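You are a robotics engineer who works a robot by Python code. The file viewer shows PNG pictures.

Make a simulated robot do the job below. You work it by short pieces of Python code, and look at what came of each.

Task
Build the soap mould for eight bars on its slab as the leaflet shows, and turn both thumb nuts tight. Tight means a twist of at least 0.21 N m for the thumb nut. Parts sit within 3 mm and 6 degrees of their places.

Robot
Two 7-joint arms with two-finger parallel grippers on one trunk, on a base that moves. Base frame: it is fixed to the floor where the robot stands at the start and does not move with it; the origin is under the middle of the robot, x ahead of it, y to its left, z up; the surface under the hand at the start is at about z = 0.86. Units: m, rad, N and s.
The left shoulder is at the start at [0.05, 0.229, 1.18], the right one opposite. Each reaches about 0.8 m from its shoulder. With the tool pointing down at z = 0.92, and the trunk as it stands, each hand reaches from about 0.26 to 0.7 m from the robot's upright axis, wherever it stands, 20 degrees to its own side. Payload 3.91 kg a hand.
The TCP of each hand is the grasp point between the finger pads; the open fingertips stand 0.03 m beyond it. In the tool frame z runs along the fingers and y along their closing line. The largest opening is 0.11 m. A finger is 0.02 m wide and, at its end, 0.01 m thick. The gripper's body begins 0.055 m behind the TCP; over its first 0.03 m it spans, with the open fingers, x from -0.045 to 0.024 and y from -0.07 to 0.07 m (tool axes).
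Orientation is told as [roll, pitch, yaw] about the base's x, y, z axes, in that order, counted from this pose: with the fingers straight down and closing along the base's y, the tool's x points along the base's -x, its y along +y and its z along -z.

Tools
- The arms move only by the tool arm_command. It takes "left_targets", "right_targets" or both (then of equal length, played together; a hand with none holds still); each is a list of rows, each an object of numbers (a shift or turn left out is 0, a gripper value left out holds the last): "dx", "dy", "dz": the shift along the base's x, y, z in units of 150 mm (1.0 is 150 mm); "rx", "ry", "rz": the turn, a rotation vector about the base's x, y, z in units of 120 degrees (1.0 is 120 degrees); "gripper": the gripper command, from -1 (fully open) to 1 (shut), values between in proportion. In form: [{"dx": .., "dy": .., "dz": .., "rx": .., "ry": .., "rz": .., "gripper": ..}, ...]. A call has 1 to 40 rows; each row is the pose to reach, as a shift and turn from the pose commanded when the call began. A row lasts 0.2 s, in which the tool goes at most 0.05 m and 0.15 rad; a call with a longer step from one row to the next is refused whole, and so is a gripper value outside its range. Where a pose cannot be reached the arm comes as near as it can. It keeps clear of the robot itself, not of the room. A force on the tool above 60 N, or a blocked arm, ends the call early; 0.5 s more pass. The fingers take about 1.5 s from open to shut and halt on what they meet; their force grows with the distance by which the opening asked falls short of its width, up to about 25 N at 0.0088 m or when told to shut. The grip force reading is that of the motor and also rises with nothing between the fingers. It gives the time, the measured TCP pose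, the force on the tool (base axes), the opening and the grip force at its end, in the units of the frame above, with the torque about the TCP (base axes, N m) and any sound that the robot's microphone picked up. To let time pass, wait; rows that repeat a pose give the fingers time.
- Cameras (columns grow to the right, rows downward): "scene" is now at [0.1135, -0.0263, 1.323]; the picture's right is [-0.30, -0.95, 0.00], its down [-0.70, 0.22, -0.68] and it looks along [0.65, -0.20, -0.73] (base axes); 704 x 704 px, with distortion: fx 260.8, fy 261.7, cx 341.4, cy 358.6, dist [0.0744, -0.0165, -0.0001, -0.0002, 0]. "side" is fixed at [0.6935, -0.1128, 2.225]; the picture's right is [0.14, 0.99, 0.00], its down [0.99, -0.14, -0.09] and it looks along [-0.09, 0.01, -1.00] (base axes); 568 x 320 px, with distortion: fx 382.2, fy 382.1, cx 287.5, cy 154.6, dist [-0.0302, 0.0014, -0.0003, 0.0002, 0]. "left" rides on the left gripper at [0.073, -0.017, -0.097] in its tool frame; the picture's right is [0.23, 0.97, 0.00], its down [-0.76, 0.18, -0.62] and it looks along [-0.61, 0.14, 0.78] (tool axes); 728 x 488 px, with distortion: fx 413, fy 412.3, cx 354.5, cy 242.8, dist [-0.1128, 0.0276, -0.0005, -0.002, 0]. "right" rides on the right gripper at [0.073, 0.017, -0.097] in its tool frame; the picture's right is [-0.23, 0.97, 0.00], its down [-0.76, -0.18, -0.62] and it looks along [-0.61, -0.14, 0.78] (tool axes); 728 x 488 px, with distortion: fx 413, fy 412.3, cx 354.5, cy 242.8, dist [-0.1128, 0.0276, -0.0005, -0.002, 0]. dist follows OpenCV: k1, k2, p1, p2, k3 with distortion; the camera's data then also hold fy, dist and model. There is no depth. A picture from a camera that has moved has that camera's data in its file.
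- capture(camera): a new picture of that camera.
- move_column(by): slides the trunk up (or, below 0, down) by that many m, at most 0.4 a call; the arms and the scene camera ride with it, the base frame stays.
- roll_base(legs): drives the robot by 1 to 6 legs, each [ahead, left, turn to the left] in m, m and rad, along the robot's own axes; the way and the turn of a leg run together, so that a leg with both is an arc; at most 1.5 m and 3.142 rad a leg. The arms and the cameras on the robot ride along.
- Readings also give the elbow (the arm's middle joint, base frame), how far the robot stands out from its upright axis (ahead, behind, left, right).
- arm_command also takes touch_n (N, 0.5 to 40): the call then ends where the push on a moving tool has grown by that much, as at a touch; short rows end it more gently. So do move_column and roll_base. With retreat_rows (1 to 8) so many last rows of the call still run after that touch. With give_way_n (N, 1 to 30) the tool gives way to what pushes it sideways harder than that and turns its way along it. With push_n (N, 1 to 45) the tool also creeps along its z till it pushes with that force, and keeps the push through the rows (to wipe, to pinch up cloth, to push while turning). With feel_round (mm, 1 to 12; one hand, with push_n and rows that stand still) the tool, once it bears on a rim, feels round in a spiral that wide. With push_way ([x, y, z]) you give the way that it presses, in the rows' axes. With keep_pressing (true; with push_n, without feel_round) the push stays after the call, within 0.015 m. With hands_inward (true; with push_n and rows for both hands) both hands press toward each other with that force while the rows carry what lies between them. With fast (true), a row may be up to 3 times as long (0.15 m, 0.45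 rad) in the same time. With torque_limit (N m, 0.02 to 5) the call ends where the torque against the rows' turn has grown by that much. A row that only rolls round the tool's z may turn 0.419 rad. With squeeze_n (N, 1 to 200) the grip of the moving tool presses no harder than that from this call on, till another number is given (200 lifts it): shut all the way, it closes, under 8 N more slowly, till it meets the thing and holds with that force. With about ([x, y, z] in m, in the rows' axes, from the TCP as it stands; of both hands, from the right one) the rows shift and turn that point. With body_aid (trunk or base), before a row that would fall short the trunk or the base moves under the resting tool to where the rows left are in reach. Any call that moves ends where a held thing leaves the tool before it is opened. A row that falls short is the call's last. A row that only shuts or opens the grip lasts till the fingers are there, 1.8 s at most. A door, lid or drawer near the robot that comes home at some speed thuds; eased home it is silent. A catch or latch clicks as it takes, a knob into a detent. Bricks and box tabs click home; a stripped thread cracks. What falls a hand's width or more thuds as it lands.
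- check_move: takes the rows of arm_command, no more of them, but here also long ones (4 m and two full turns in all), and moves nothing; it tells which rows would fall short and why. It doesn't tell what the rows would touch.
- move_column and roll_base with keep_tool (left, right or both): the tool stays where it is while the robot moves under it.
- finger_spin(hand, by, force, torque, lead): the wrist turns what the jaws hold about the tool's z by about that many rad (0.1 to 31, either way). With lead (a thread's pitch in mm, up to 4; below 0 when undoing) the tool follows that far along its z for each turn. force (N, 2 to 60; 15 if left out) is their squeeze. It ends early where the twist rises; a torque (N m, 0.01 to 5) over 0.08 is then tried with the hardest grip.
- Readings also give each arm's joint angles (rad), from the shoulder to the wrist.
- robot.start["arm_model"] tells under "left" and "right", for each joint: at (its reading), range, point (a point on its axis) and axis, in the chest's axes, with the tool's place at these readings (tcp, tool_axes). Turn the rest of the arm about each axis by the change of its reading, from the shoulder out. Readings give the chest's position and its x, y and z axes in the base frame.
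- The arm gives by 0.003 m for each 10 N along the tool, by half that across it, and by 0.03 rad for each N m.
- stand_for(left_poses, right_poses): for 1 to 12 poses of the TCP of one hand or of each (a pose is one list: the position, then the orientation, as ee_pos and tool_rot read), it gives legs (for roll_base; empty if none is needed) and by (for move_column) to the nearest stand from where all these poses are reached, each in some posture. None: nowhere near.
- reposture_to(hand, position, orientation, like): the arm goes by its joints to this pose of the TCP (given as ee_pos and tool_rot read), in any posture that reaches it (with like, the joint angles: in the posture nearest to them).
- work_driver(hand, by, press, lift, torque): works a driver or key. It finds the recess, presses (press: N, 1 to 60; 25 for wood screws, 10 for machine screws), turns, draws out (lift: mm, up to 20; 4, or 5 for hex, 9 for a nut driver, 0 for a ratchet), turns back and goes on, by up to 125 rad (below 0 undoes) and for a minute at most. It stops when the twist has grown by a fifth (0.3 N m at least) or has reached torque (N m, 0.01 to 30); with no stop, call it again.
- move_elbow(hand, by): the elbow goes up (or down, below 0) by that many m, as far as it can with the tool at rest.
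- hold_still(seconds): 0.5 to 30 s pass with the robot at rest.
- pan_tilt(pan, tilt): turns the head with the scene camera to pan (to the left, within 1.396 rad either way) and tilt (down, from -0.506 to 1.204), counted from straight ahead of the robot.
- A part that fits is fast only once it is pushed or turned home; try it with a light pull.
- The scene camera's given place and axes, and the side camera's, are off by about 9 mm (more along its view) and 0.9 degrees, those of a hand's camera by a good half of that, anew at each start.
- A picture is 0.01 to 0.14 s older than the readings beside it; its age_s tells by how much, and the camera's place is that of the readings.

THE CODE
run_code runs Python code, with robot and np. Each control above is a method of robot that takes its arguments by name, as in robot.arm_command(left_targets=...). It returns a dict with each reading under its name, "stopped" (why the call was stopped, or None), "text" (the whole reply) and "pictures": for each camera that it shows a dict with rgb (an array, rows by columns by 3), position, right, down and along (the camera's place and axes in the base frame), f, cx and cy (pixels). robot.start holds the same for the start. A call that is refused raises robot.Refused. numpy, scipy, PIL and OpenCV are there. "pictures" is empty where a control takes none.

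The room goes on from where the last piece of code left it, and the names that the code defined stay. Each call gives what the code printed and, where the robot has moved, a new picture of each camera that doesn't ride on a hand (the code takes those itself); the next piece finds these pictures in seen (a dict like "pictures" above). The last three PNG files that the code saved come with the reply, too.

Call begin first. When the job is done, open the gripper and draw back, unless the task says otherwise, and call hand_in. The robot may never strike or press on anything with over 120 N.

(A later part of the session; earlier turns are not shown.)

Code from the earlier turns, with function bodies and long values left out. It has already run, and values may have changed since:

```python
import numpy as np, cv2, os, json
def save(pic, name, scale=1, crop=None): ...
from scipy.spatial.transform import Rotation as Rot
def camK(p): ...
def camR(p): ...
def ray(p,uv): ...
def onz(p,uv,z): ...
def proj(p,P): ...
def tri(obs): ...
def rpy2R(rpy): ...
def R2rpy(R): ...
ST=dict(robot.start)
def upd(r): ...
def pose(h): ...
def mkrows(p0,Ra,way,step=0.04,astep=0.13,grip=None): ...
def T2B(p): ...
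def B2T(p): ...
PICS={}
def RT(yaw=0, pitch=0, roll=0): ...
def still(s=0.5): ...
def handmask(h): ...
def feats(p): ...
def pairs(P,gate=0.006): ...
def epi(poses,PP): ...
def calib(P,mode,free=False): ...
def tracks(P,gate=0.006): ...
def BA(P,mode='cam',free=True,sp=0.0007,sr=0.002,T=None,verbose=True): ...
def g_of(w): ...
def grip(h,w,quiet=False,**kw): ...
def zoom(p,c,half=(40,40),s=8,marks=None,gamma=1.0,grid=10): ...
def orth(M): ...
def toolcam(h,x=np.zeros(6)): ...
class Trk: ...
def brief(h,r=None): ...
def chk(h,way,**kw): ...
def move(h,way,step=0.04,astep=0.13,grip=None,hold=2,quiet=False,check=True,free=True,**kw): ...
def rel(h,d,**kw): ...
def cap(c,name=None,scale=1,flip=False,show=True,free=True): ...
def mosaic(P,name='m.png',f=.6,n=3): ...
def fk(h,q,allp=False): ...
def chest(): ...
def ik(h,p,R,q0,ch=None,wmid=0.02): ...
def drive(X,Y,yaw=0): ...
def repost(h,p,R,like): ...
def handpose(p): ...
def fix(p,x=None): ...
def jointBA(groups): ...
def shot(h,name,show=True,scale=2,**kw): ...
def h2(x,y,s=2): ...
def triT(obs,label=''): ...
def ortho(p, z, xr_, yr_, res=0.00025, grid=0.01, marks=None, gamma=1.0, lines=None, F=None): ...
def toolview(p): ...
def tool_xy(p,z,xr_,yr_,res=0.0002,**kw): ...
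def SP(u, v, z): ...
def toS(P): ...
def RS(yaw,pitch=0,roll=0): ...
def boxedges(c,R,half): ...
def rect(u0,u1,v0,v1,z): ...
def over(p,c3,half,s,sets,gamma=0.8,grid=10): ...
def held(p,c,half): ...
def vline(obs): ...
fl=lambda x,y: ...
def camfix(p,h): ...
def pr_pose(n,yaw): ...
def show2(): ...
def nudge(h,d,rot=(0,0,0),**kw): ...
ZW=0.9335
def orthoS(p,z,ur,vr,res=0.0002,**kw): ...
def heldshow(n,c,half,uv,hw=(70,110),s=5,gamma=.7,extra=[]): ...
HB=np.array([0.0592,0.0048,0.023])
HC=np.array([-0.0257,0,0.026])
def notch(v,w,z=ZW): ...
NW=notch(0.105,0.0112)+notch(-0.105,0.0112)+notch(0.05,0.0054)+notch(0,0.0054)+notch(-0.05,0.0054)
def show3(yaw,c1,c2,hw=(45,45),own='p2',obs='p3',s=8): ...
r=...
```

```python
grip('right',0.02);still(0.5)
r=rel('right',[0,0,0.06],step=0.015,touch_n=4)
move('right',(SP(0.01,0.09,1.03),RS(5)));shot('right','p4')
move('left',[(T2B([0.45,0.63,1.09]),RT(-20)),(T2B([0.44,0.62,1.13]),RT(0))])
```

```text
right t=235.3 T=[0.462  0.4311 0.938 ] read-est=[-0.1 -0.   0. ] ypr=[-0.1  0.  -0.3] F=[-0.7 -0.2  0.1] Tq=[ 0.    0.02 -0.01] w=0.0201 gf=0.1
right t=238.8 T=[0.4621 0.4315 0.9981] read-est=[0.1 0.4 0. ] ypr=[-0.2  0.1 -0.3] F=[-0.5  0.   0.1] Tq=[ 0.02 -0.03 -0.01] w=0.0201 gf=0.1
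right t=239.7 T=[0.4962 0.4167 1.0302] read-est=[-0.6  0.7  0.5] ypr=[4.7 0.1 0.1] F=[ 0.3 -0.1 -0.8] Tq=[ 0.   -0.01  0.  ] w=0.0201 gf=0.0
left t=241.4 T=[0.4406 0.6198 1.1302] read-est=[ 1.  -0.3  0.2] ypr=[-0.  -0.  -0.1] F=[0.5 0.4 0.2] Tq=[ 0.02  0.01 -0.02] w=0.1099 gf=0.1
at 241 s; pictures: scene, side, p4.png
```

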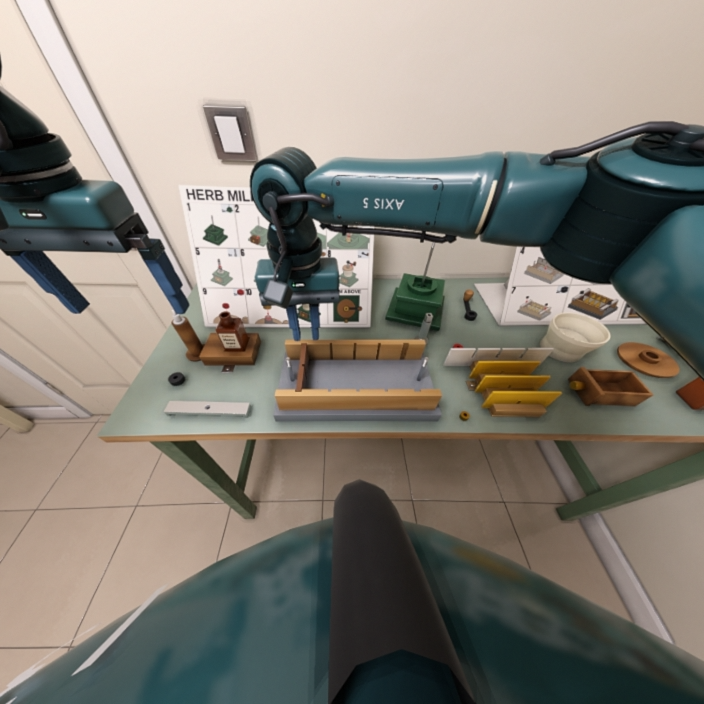

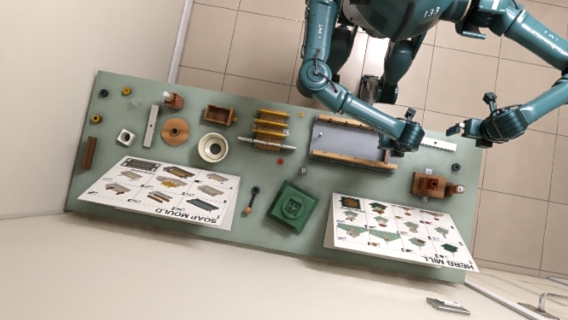

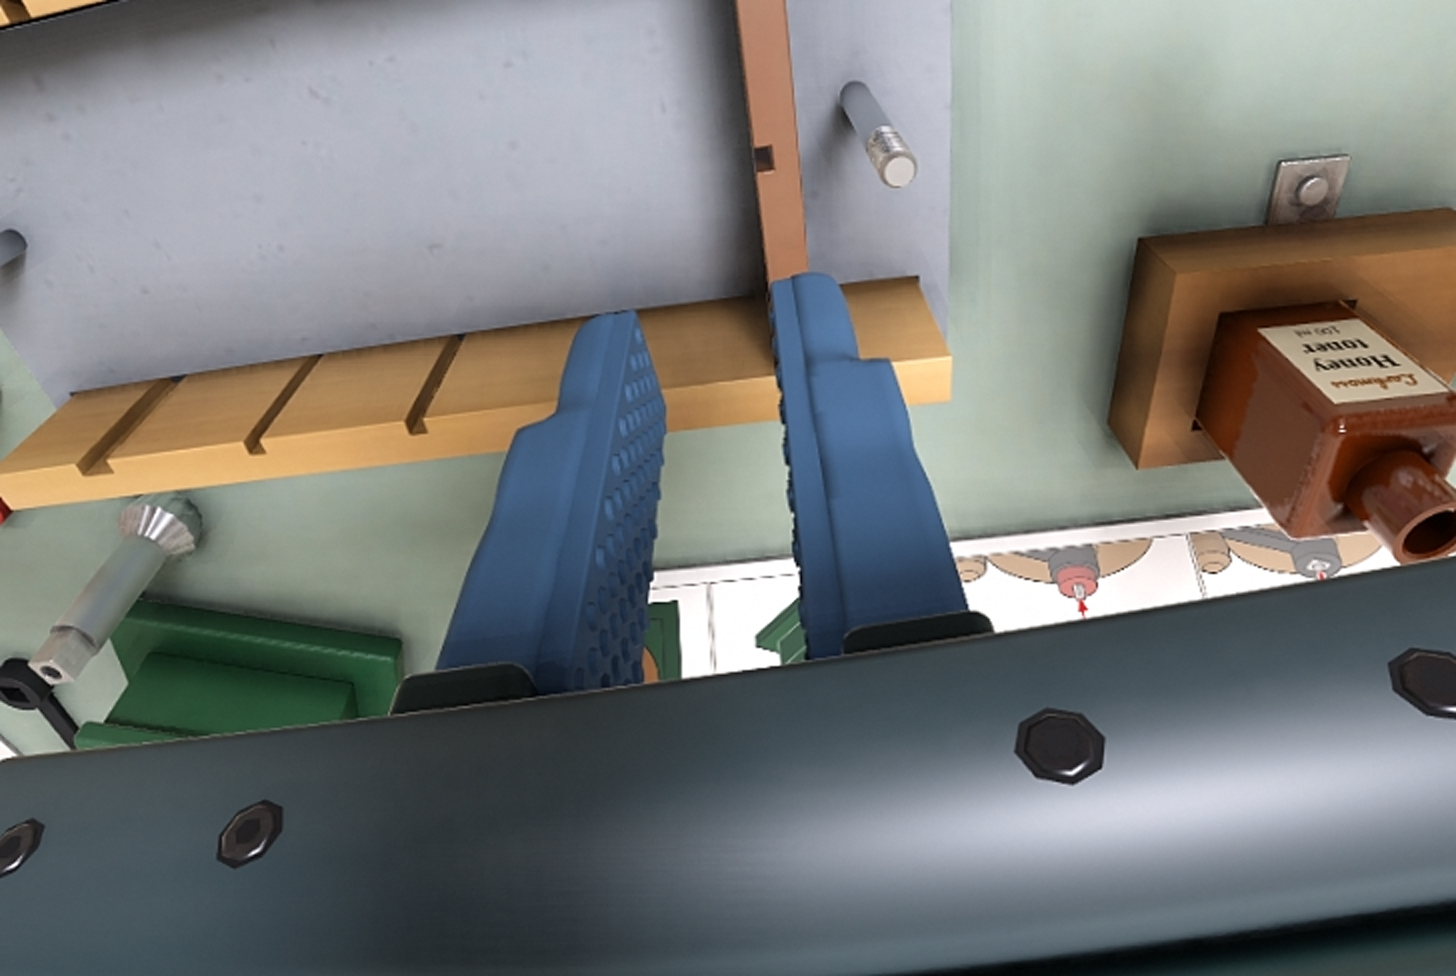

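```python
move('right',[(T2B([0.50,0.35,1.10]),RT(0)),(T2B([0.48,0.16,1.13]),RT(-10))],grip=g_of(0.028))
print(ST['stands out'])
drive(0.03,0.0)
drive(0.13,-0.02)
print(ST['stands out'],B2T(ST['right_elbow']))
print(chk('right',[(T2B([0.664,-0.50,1.08]),RT(0)),(T2B([0.664,-0.59,1.0]),RT(0,0,-5)),(T2B([0.664,-0.597,0.909]),RT(0,0,-5))]))
move('right',(T2B([0.66,-0.54,1.06]),RT(-10)),step=0.03);shot('right','f1');print(B2T(ST['right_elbow']),ST['stands out'],ST['right_joint angles'])
```

```text
right t=243.6 T=[0.4784 0.1593 1.1293] read-est=[-1.5 -0.6 -0.7] ypr=[-10.   -0.2  -0. ] F=[0.6 0.7 0. ] Tq=[-0.   -0.02 -0.01] w=0.0284 gf=0.2
[0.493, 0.295, 0.549, 0.498]
base [ 0.0313 -0.0013  1.1962] 0.17 None t 247.6
base [ 0.1331 -0.0198  1.1961] -0.46 None t 249.0
[0.494, 0.295, 0.548, 0.498] [ 0.4045 -0.4534  1.2646]
right hand would fall short: row 3, 4, 5, 6 (row 3: joint 7 at its end (1 is at the shoulder); short by 0.018 m and 0.017 rad; another posture of the arm reaches the last pose; with body_aid the robot looks for a place from which the rows are in reach)
Traceback (most recent call last):
  File "code48", line 8, in <module>
    move('right',(T2B([0.66,-0.54,1.06]),RT(-10)),step=0.03);shot('right','f1');print(B2T(ST['right_elbow']),ST['stands out'],ST['right_joint angles'])
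    ~~~~^^^^^^^^^^^^^^^^^^^^^^^^^^^^^^^^^^^^^^^^^^^^^^^^^^^^
  File "code12", line 42, in move
    if 'every row is in reach' not in c: raise RuntimeError(c)
                                         ^^^^^^^^^^^^^^^^^^^^^
RuntimeError: right hand would fall short: row 12, 13 (row 12: joint 7 at its end (1 is at the shoulder); short by 0.004 m and 0.0 rad; another posture of the arm reaches the last pose; with body_aid the robot looks for a place from which the rows are in reach)
at 249 s; pictures: scene, side
```

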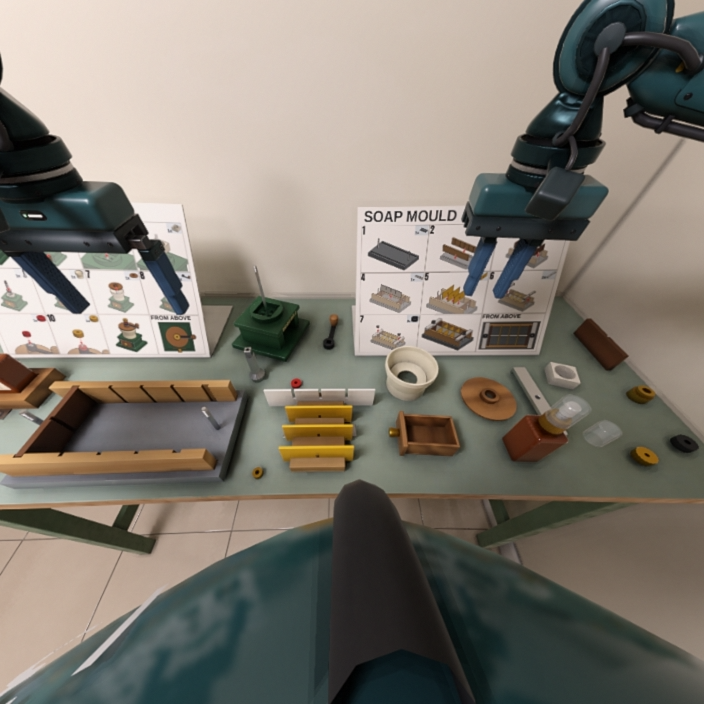

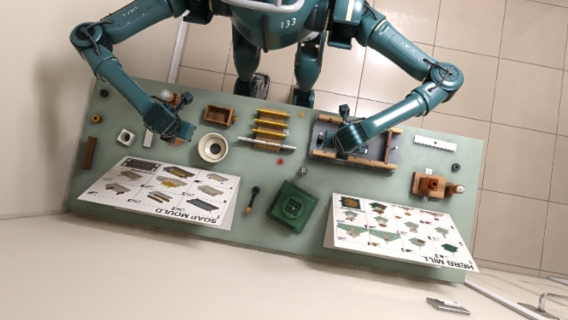

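```python
def tilt(R,ax,deg): return Rot.from_rotvec(T2B(ax)*np.radians(deg)).as_matrix()@R
p=T2B([0.63,-0.45,1.12])
move('right',(p,RT(-95)),astep=0.145);shot('right','f0',False)
move('right',(T2B([0.66,-0.53,1.07]),RT(-180)),astep=0.145);print(B2T(ST['right_elbow']),ST['stands out'],ST['right_joint angles'])
Rg=tilt(RT(-180),[1,0,0],-5)
print(chk('right',[(T2B([0.664,-0.59,1.0]),Rg),(T2B([0.664,-0.597,0.909]),Rg)]))
r=move('right',(T2B([0.675,-0.575,1.02]),Rg),step=0.02,touch_n=3);shot('right','f1');print(B2T(ST['right_elbow']),ST['stands out'])
save(np.hstack([ortho(n,0.906,(0.60,0.78),(-0.63,-0.56),0.0002,gamma=.7) for n in('wa1','wa2','f0','f1')]),'o.png')
```

```text
right t=251.8 T=[ 0.6304 -0.4503  1.1213] read-est=[ 0.2 -0.1  0.6] ypr=[-94.6   0.2  -0.3] F=[ 1.1 -0.1 -0.7] Tq=[-0.02 -0.01 -0.03] w=0.0284 gf=0.1
right t=254.4 T=[ 0.6587 -0.5298  1.0699] read-est=[-1.3  0.2 -0.1] ypr=[179.6  -0.1   0.2] F=[-0.5 -0.1 -0.3] Tq=[0.03 0.02 0.02] w=0.0284 gf=0.1
[ 0.3582 -0.5044  1.2293] [0.626, 0.295, 0.549, 0.566] [1.775, 1.014, -1.703, 0.991, -1.506, 1.663, -0.019]
every row is in reach
right t=257.7 T=[ 0.675  -0.5751  1.0199] read-est=[ 0.1 -0.2 -0.2] ypr=[-180.    -0.2    5. ] F=[0.3 0.9 0.3] Tq=[ 0.01 -0.01  0.  ] w=0.0284 gf=0.1
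[ 0.3854 -0.4852  1.2141] [0.643, 0.295, 0.548, 0.606]
at 258 s; pictures: scene, side, f1.png, o.png
```

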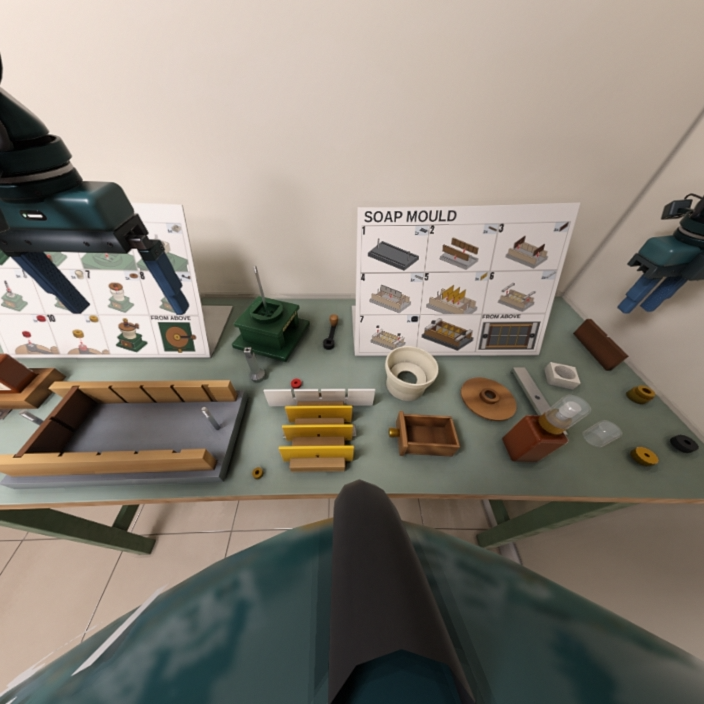

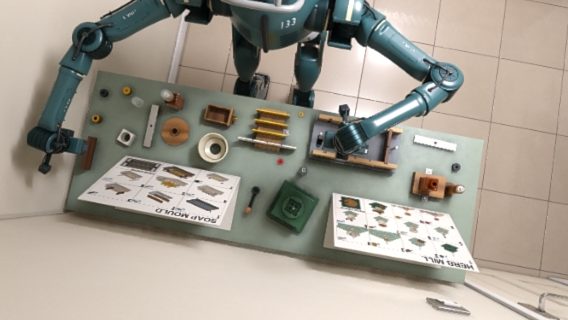

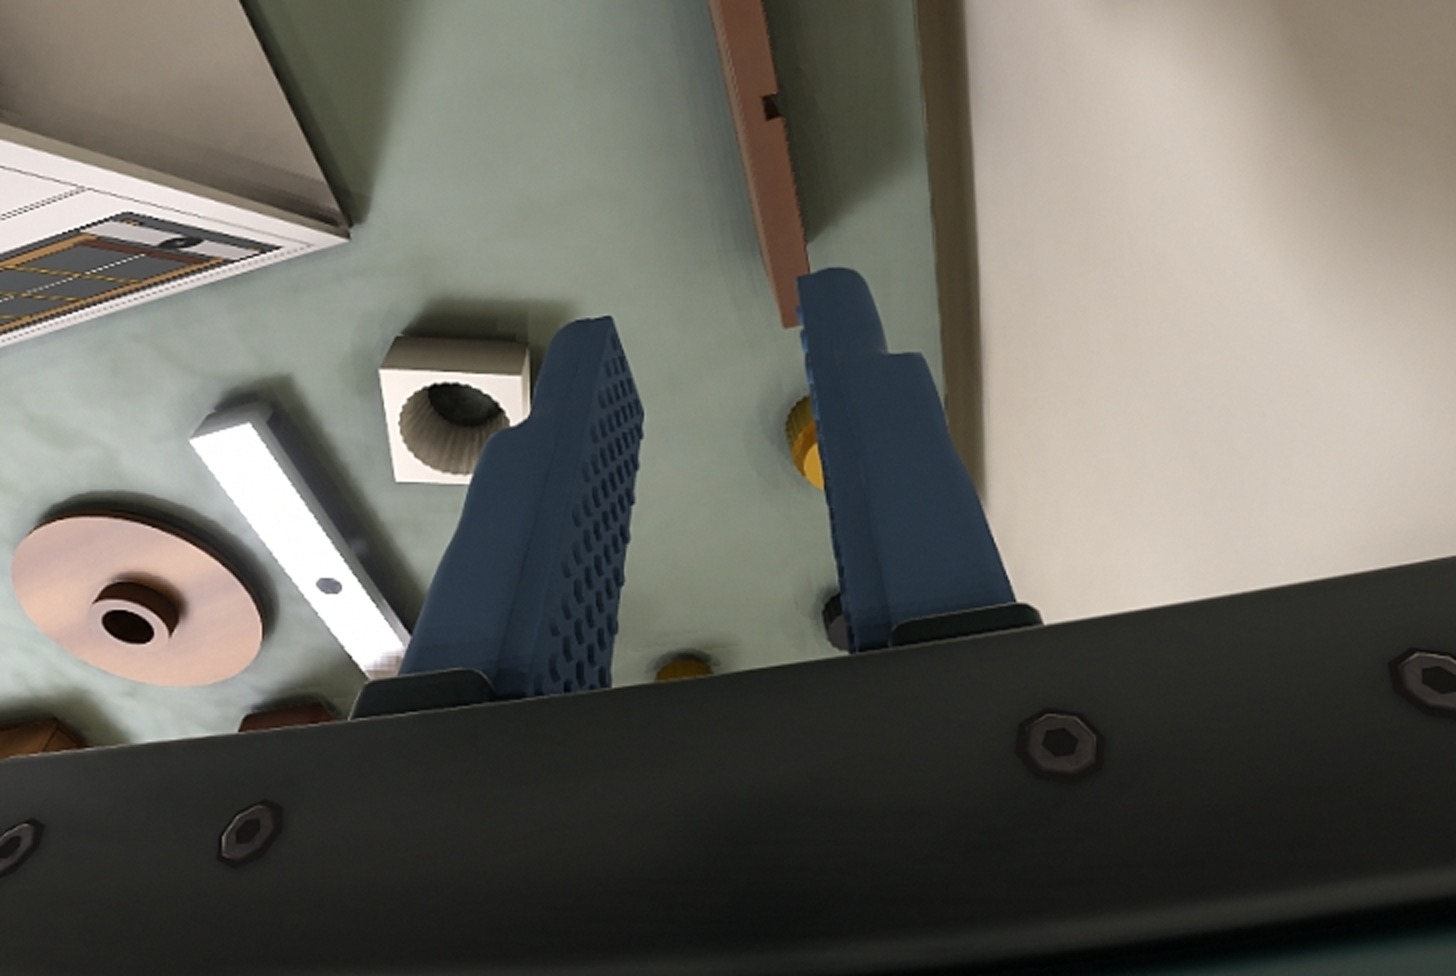

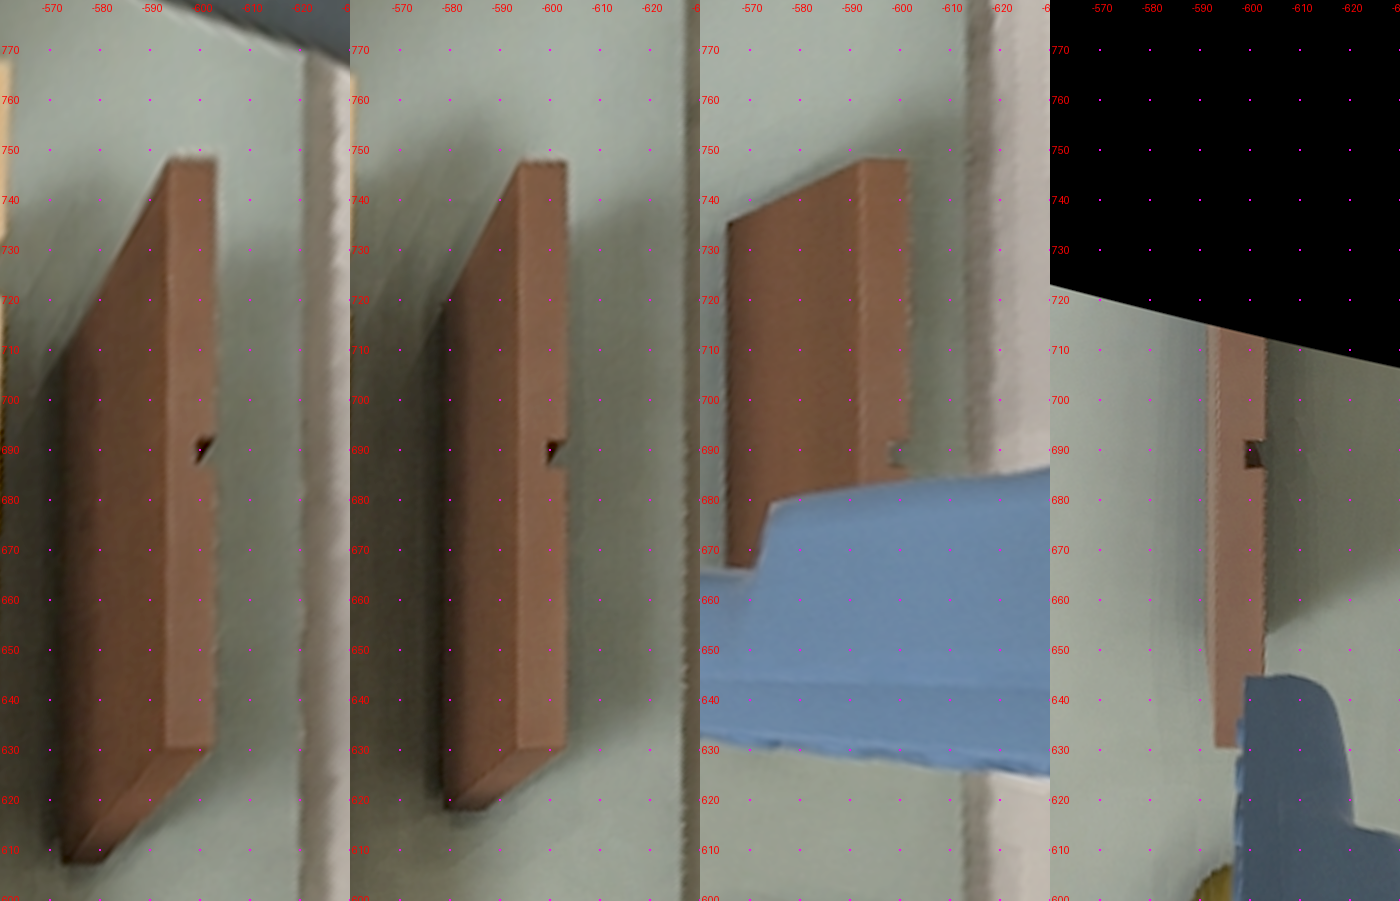

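```python
P=T2B([0.664,-0.5942,0.909]);up=-Rg[:,2]
r=move('right',(P+up*0.05,Rg),step=0.02,touch_n=3);assert not r['stopped']
shot('right','f2',False)
r=move('right',(P,Rg),step=0.02,touch_n=3);assert not r['stopped']
shot('right','f3',False);print(ST['stands out'])
grip('right',0.0);still(0.5);shot('right','f4',False)
r=move('right',(P+up*0.03,Rg),step=0.01)
r=move('right',[(P+up*0.06,Rg),(T2B([0.65,-0.54,1.08]),RT(-180))],step=0.025);shot('right','f5',False)
print(B2T(PICS['f4']['P']))
save(np.hstack([tool_xy(n,0.003,(-0.05,0.07),(-0.03,0.03),0.00015,gamma=.7) for n in('f3','f4','f5')]),'o.png')
```

```text
right t=260.8 T=[ 0.664  -0.5897  0.9587] read-est=[-0.1  0.6 -0.4] ypr=[-180.    0.    5.] F=[-0.   0.1  0.3] Tq=[-0.    0.03  0.02] w=0.0284 gf=0.2
right t=263.4 T=[ 0.6639 -0.5943  0.9089] read-est=[-0.5 -0.3 -0.5] ypr=[-180.     0.1    5. ] F=[ 1.1  0.2 -0.5] Tq=[ 0.   -0.04  0.04] w=0.0284 gf=0.1
[0.632, 0.295, 0.548, 0.625]
right t=264.2 T=[ 0.6639 -0.5942  0.9088] read-est=[-0.6 -0.5 -0.4] ypr=[180.    0.1   4.9] F=[ 0.1 -0.3  0.3] Tq=[ 0.03 -0.01  0.02] w=0.0095 gf=24.9
right t=266.0 T=[ 0.6641 -0.5917  0.939 ] read-est=[ 0.7 -0.5  0.6] ypr=[180.   0.   5.] F=[ 0.5  0.7 -1.4] Tq=[ 0.01  0.01 -0.03] w=0.0095 gf=25.2
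right t=268.1 T=[ 0.65   -0.5406  1.0804] read-est=[-0.  -1.5  1. ] ypr=[-180.   -0.    0.] F=[0.7 0.9 0.3] Tq=[ 0.   -0.01 -0.02] w=0.0095 gf=25.1
[ 0.6638 -0.5941  0.9086]
at 268 s; pictures: scene, side, o.png
```

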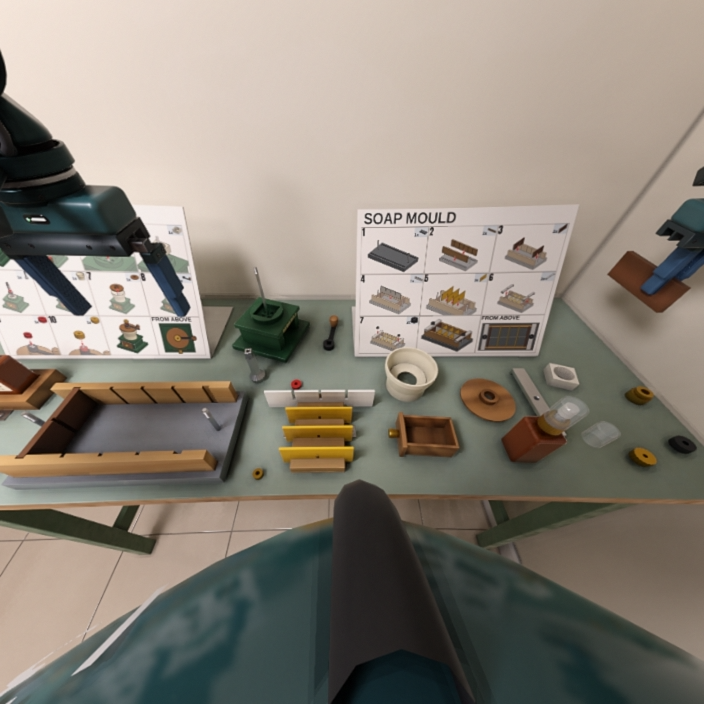

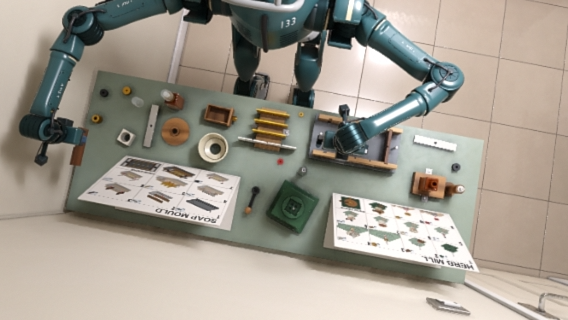

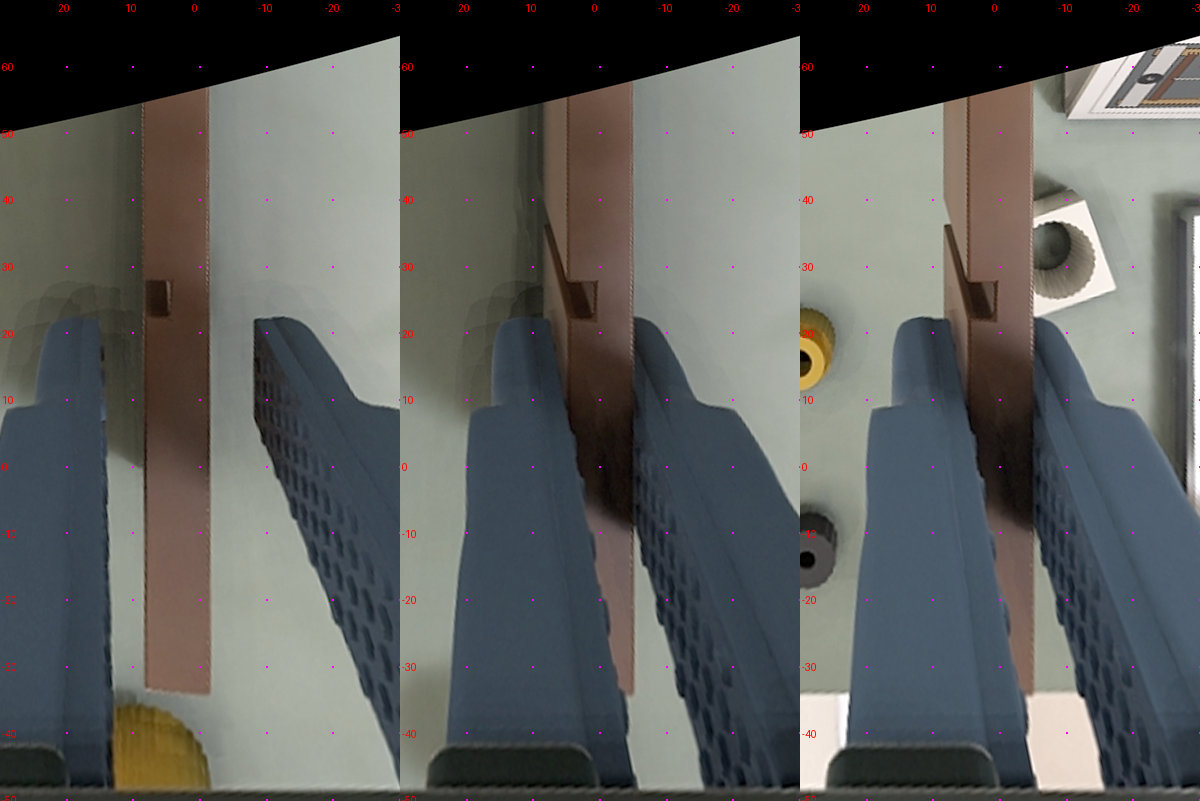

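```python
move('right',(T2B([0.60,-0.30,1.12]),RT(-90)),astep=0.12)
drive(0.04,0.0)
drive(0.04,0.30)
HC=np.array([0.025,-0.0001,0.0258])
move('right',(SP(0.025,-0.105,1.08),RS(0)),astep=0.12)
move('right',(SP(0.0248,-0.105,1.0),RS(0)),step=0.02)
move('right',(SP(0.0248,-0.105,0.9855),RS(0)),step=0.005,touch_n=4);shot('right','p2')
move('left',[(T2B([0.44,0.42,1.10]),RT(-10)),(T2B([0.45,0.39,1.04]),RT(-25))],step=0.03,grip=g_of(0.002));shot('left','p3')
save(show3(0,SP(0.056,-0.05,ZW),SP(-0.056,-0.105,ZW)),'o.png')
```

```text
right t=271.4 T=[ 0.5998 -0.2999  1.1204] read-est=[-0.1  0.1  0.3] ypr=[-89.8   0.    0.2] F=[-0.5 -0.2 -0.3] Tq=[-0.06  0.01  0.02] w=0.0095 gf=24.5
base [0.0426 0.0013 1.1983] 0.22 None t 273.0
base [0.04   0.2938 1.1973] -0.06 None t 276.2
right t=279.9 T=[0.5113 0.2218 1.0792] read-est=[ 0.1  0.2 -0.3] ypr=[-0.1 -0.2 -0.1] F=[ 0.4  0.  -0.2] Tq=[-0.    0.01 -0.01] w=0.0095 gf=24.8
right t=281.1 T=[0.5107 0.2209 1.0003] read-est=[-0.1 -0.6  0.3] ypr=[-0.1 -0.1 -0. ] F=[ 0.4 -0.3 -0.4] Tq=[ 0.03 -0.01 -0.01] w=0.0095 gf=24.7
right t=282.3 T=[0.5107 0.2216 0.9855] read-est=[-0.1  0.6  0. ] ypr=[-0.1  0.1  0. ] F=[ 0.9 -0.1  0.8] Tq=[ 0.01 -0.03  0.  ] w=0.0095 gf=25.3
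left t=284.4 T=[0.4504 0.3917 1.0399] read-est=[ 0.3  1.1 -0. ] ypr=[-24.9   0.1  -0.2] F=[-0.3 -0.   0.4] Tq=[0.03 0.02 0.01] w=0.0 gf=19.3
p2 slab mm [  25.24 -104.04  985.16] rot err deg [0.08 0.35 0.06]
at 284 s; pictures: scene, side, p2.png, p3.png, o.png
```

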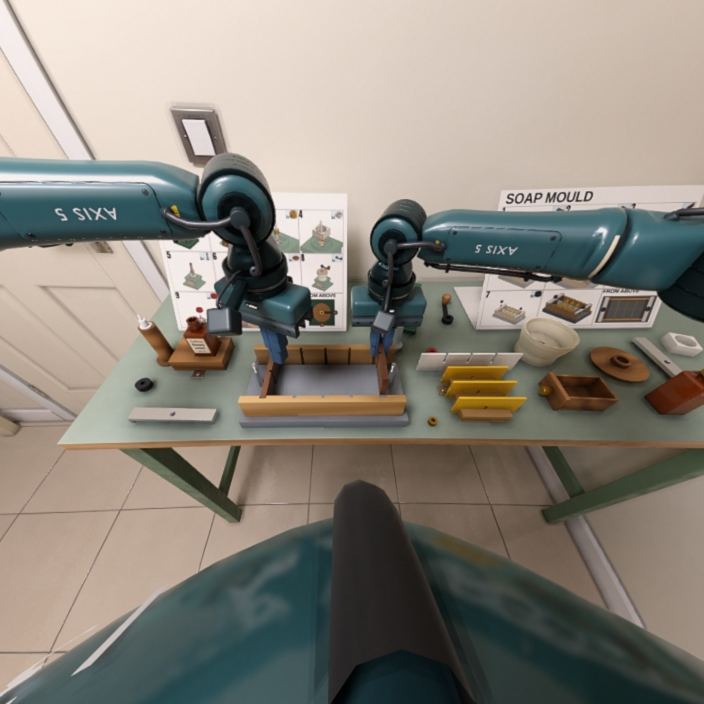

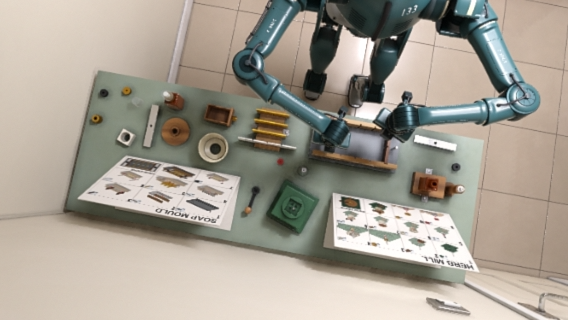

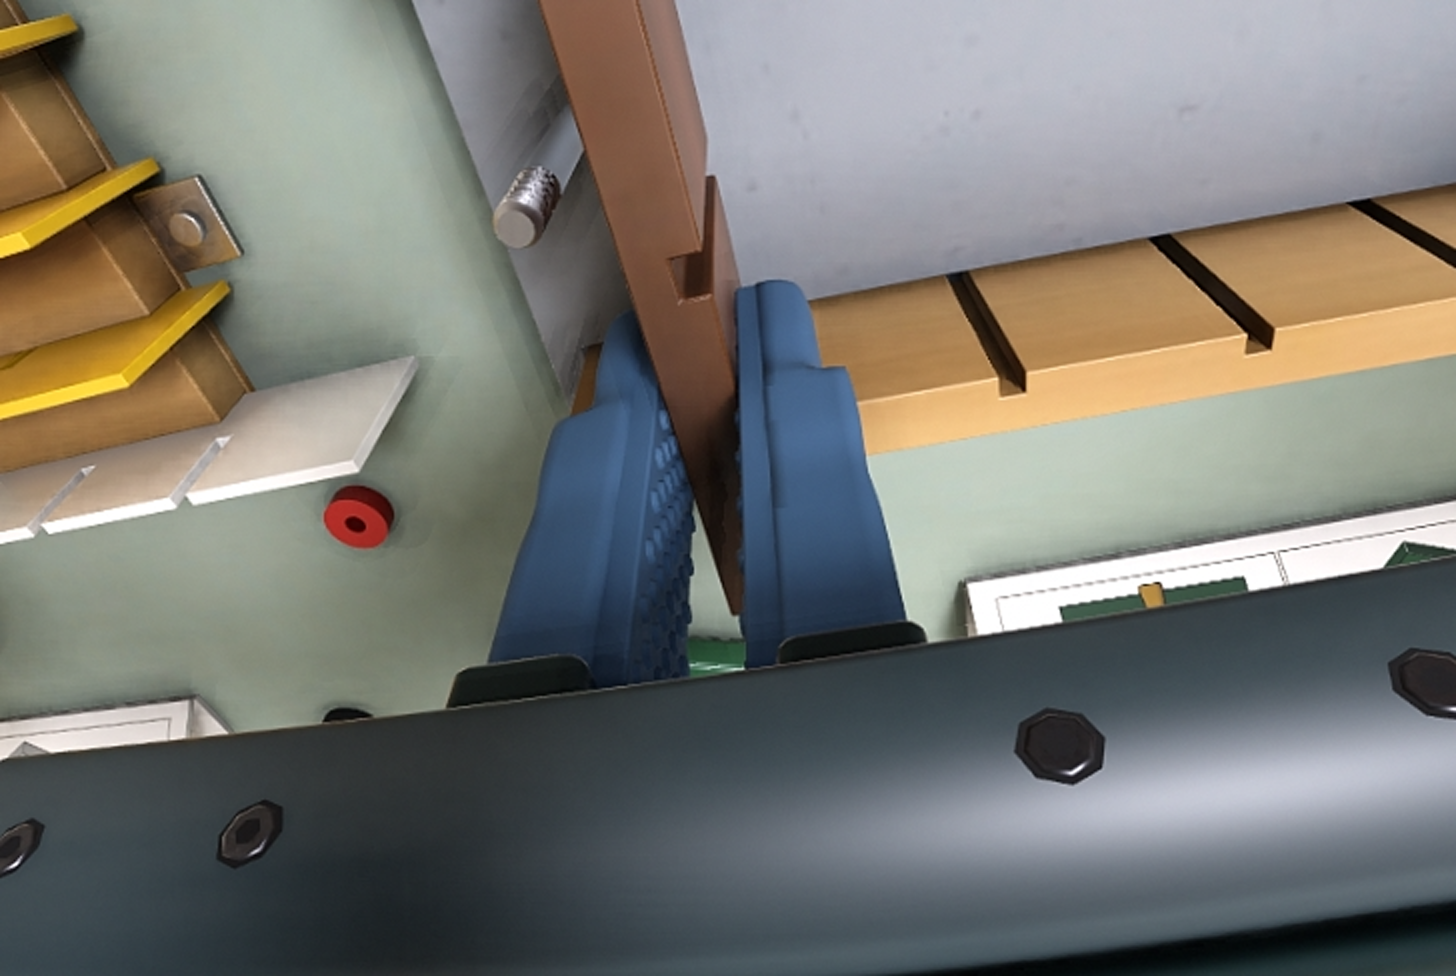

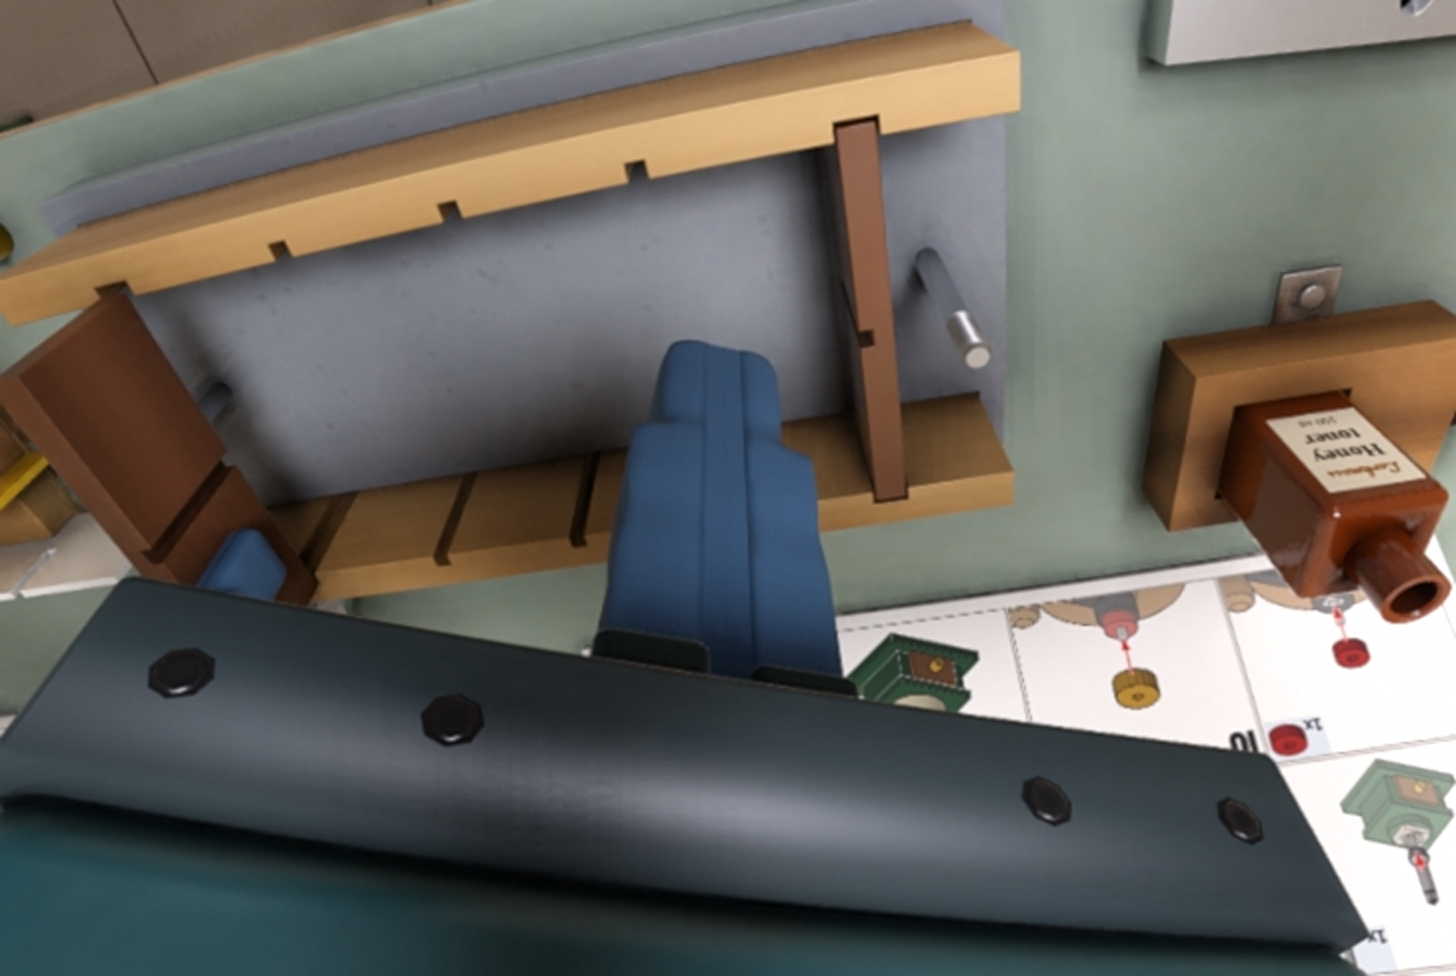

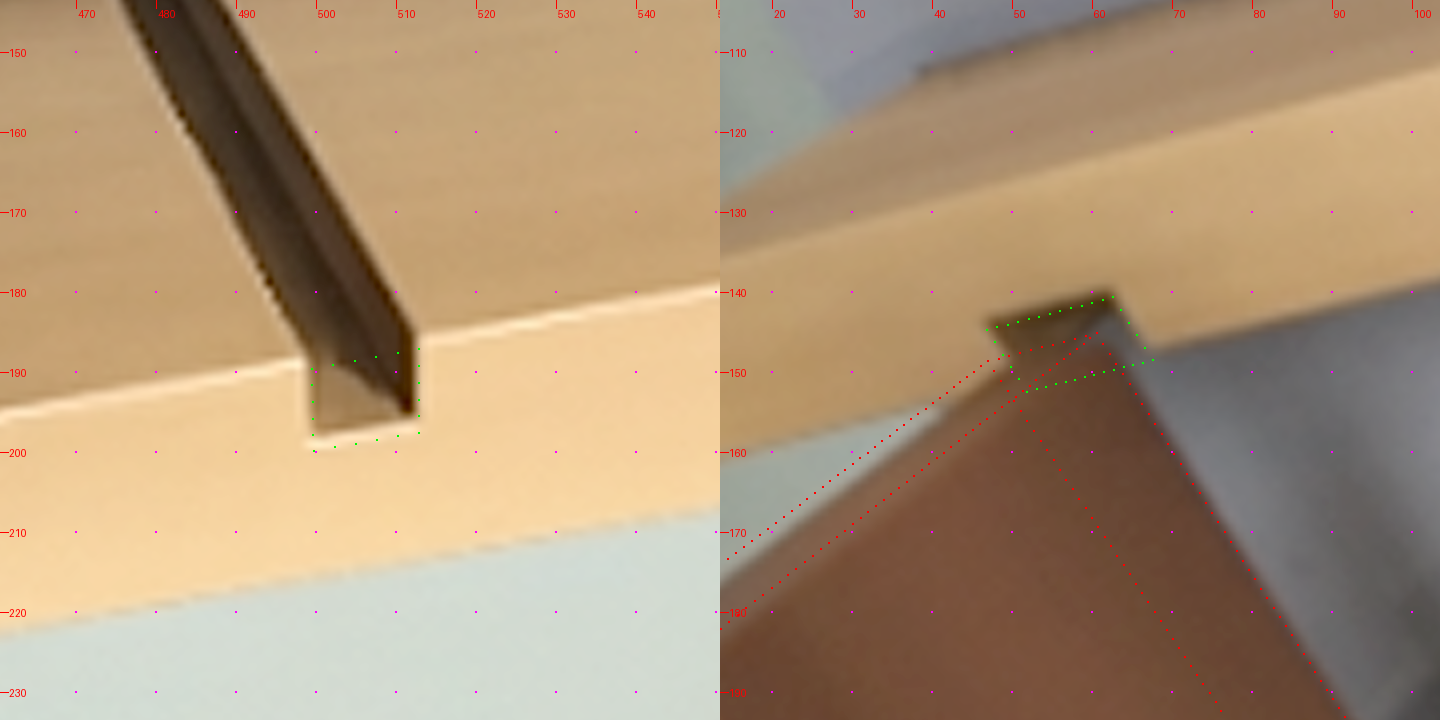

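```python
r=nudge('right',[-0.9,-1.0,-1.0],touch_n=3)
shot('right','p2',False);shot('left','p3',False)
save(show3(0,SP(0.056,-0.05,ZW),SP(-0.056,-0.105,ZW)),'o1.png')
r=nudge('right',[0,0,-10],step=0.001,touch_n=3)
shot('right','p2',False);pr_pose('p2',0)
if not r['stopped']:
    r=nudge('right',[0,0,-40],step=0.002,touch_n=4)
    shot('right','p2',False,free=False);pr_pose('p2',0)
shot('left','p3')
```

```text
right t=285.2 T=[0.51   0.2209 0.9844] read-est=[-0.7 -0.1  0.2] ypr=[-0.1  0.3  0.1] F=[-0.3 -0.1 -0.7] Tq=[-0.03 -0.04 -0.02] w=0.0095 gf=24.9
p2 slab mm [  23.86 -104.95  984.4 ] rot err deg [0.12 0.47 0.05]
right t=288.0 T=[0.51   0.2213 0.9744] read-est=[-0.1  0.9  0.5] ypr=[-0.1  0.3  0.1] F=[ 0.4 -0.4 -1. ] Tq=[ 0.   -0.03 -0.01] w=0.0095 gf=24.6
p2 slab mm [  24.29 -104.64  974.45] rot err deg [0.12 0.47 0.05]
right t=292.9 T=[0.51   0.2212 0.9364] read-est=[0. 0. 0.] ypr=[-0.2  0.3  0.1] F=[-0.1 -0.7  1. ] Tq=[-0.05 -0.05 -0.01] w=0.0095 gf=24.4 STOPPED: stopped in row 22 (right hand): the force on the tool changed by as much as was asked; the commanded pose now lies on the row's line, as far along as the tool got
p2 slab mm [  24.36 -104.95  936.34] rot err deg [ 0.08  0.31 -0.05]
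at 293 s; pictures: scene, side, o1.png, p3.png
```

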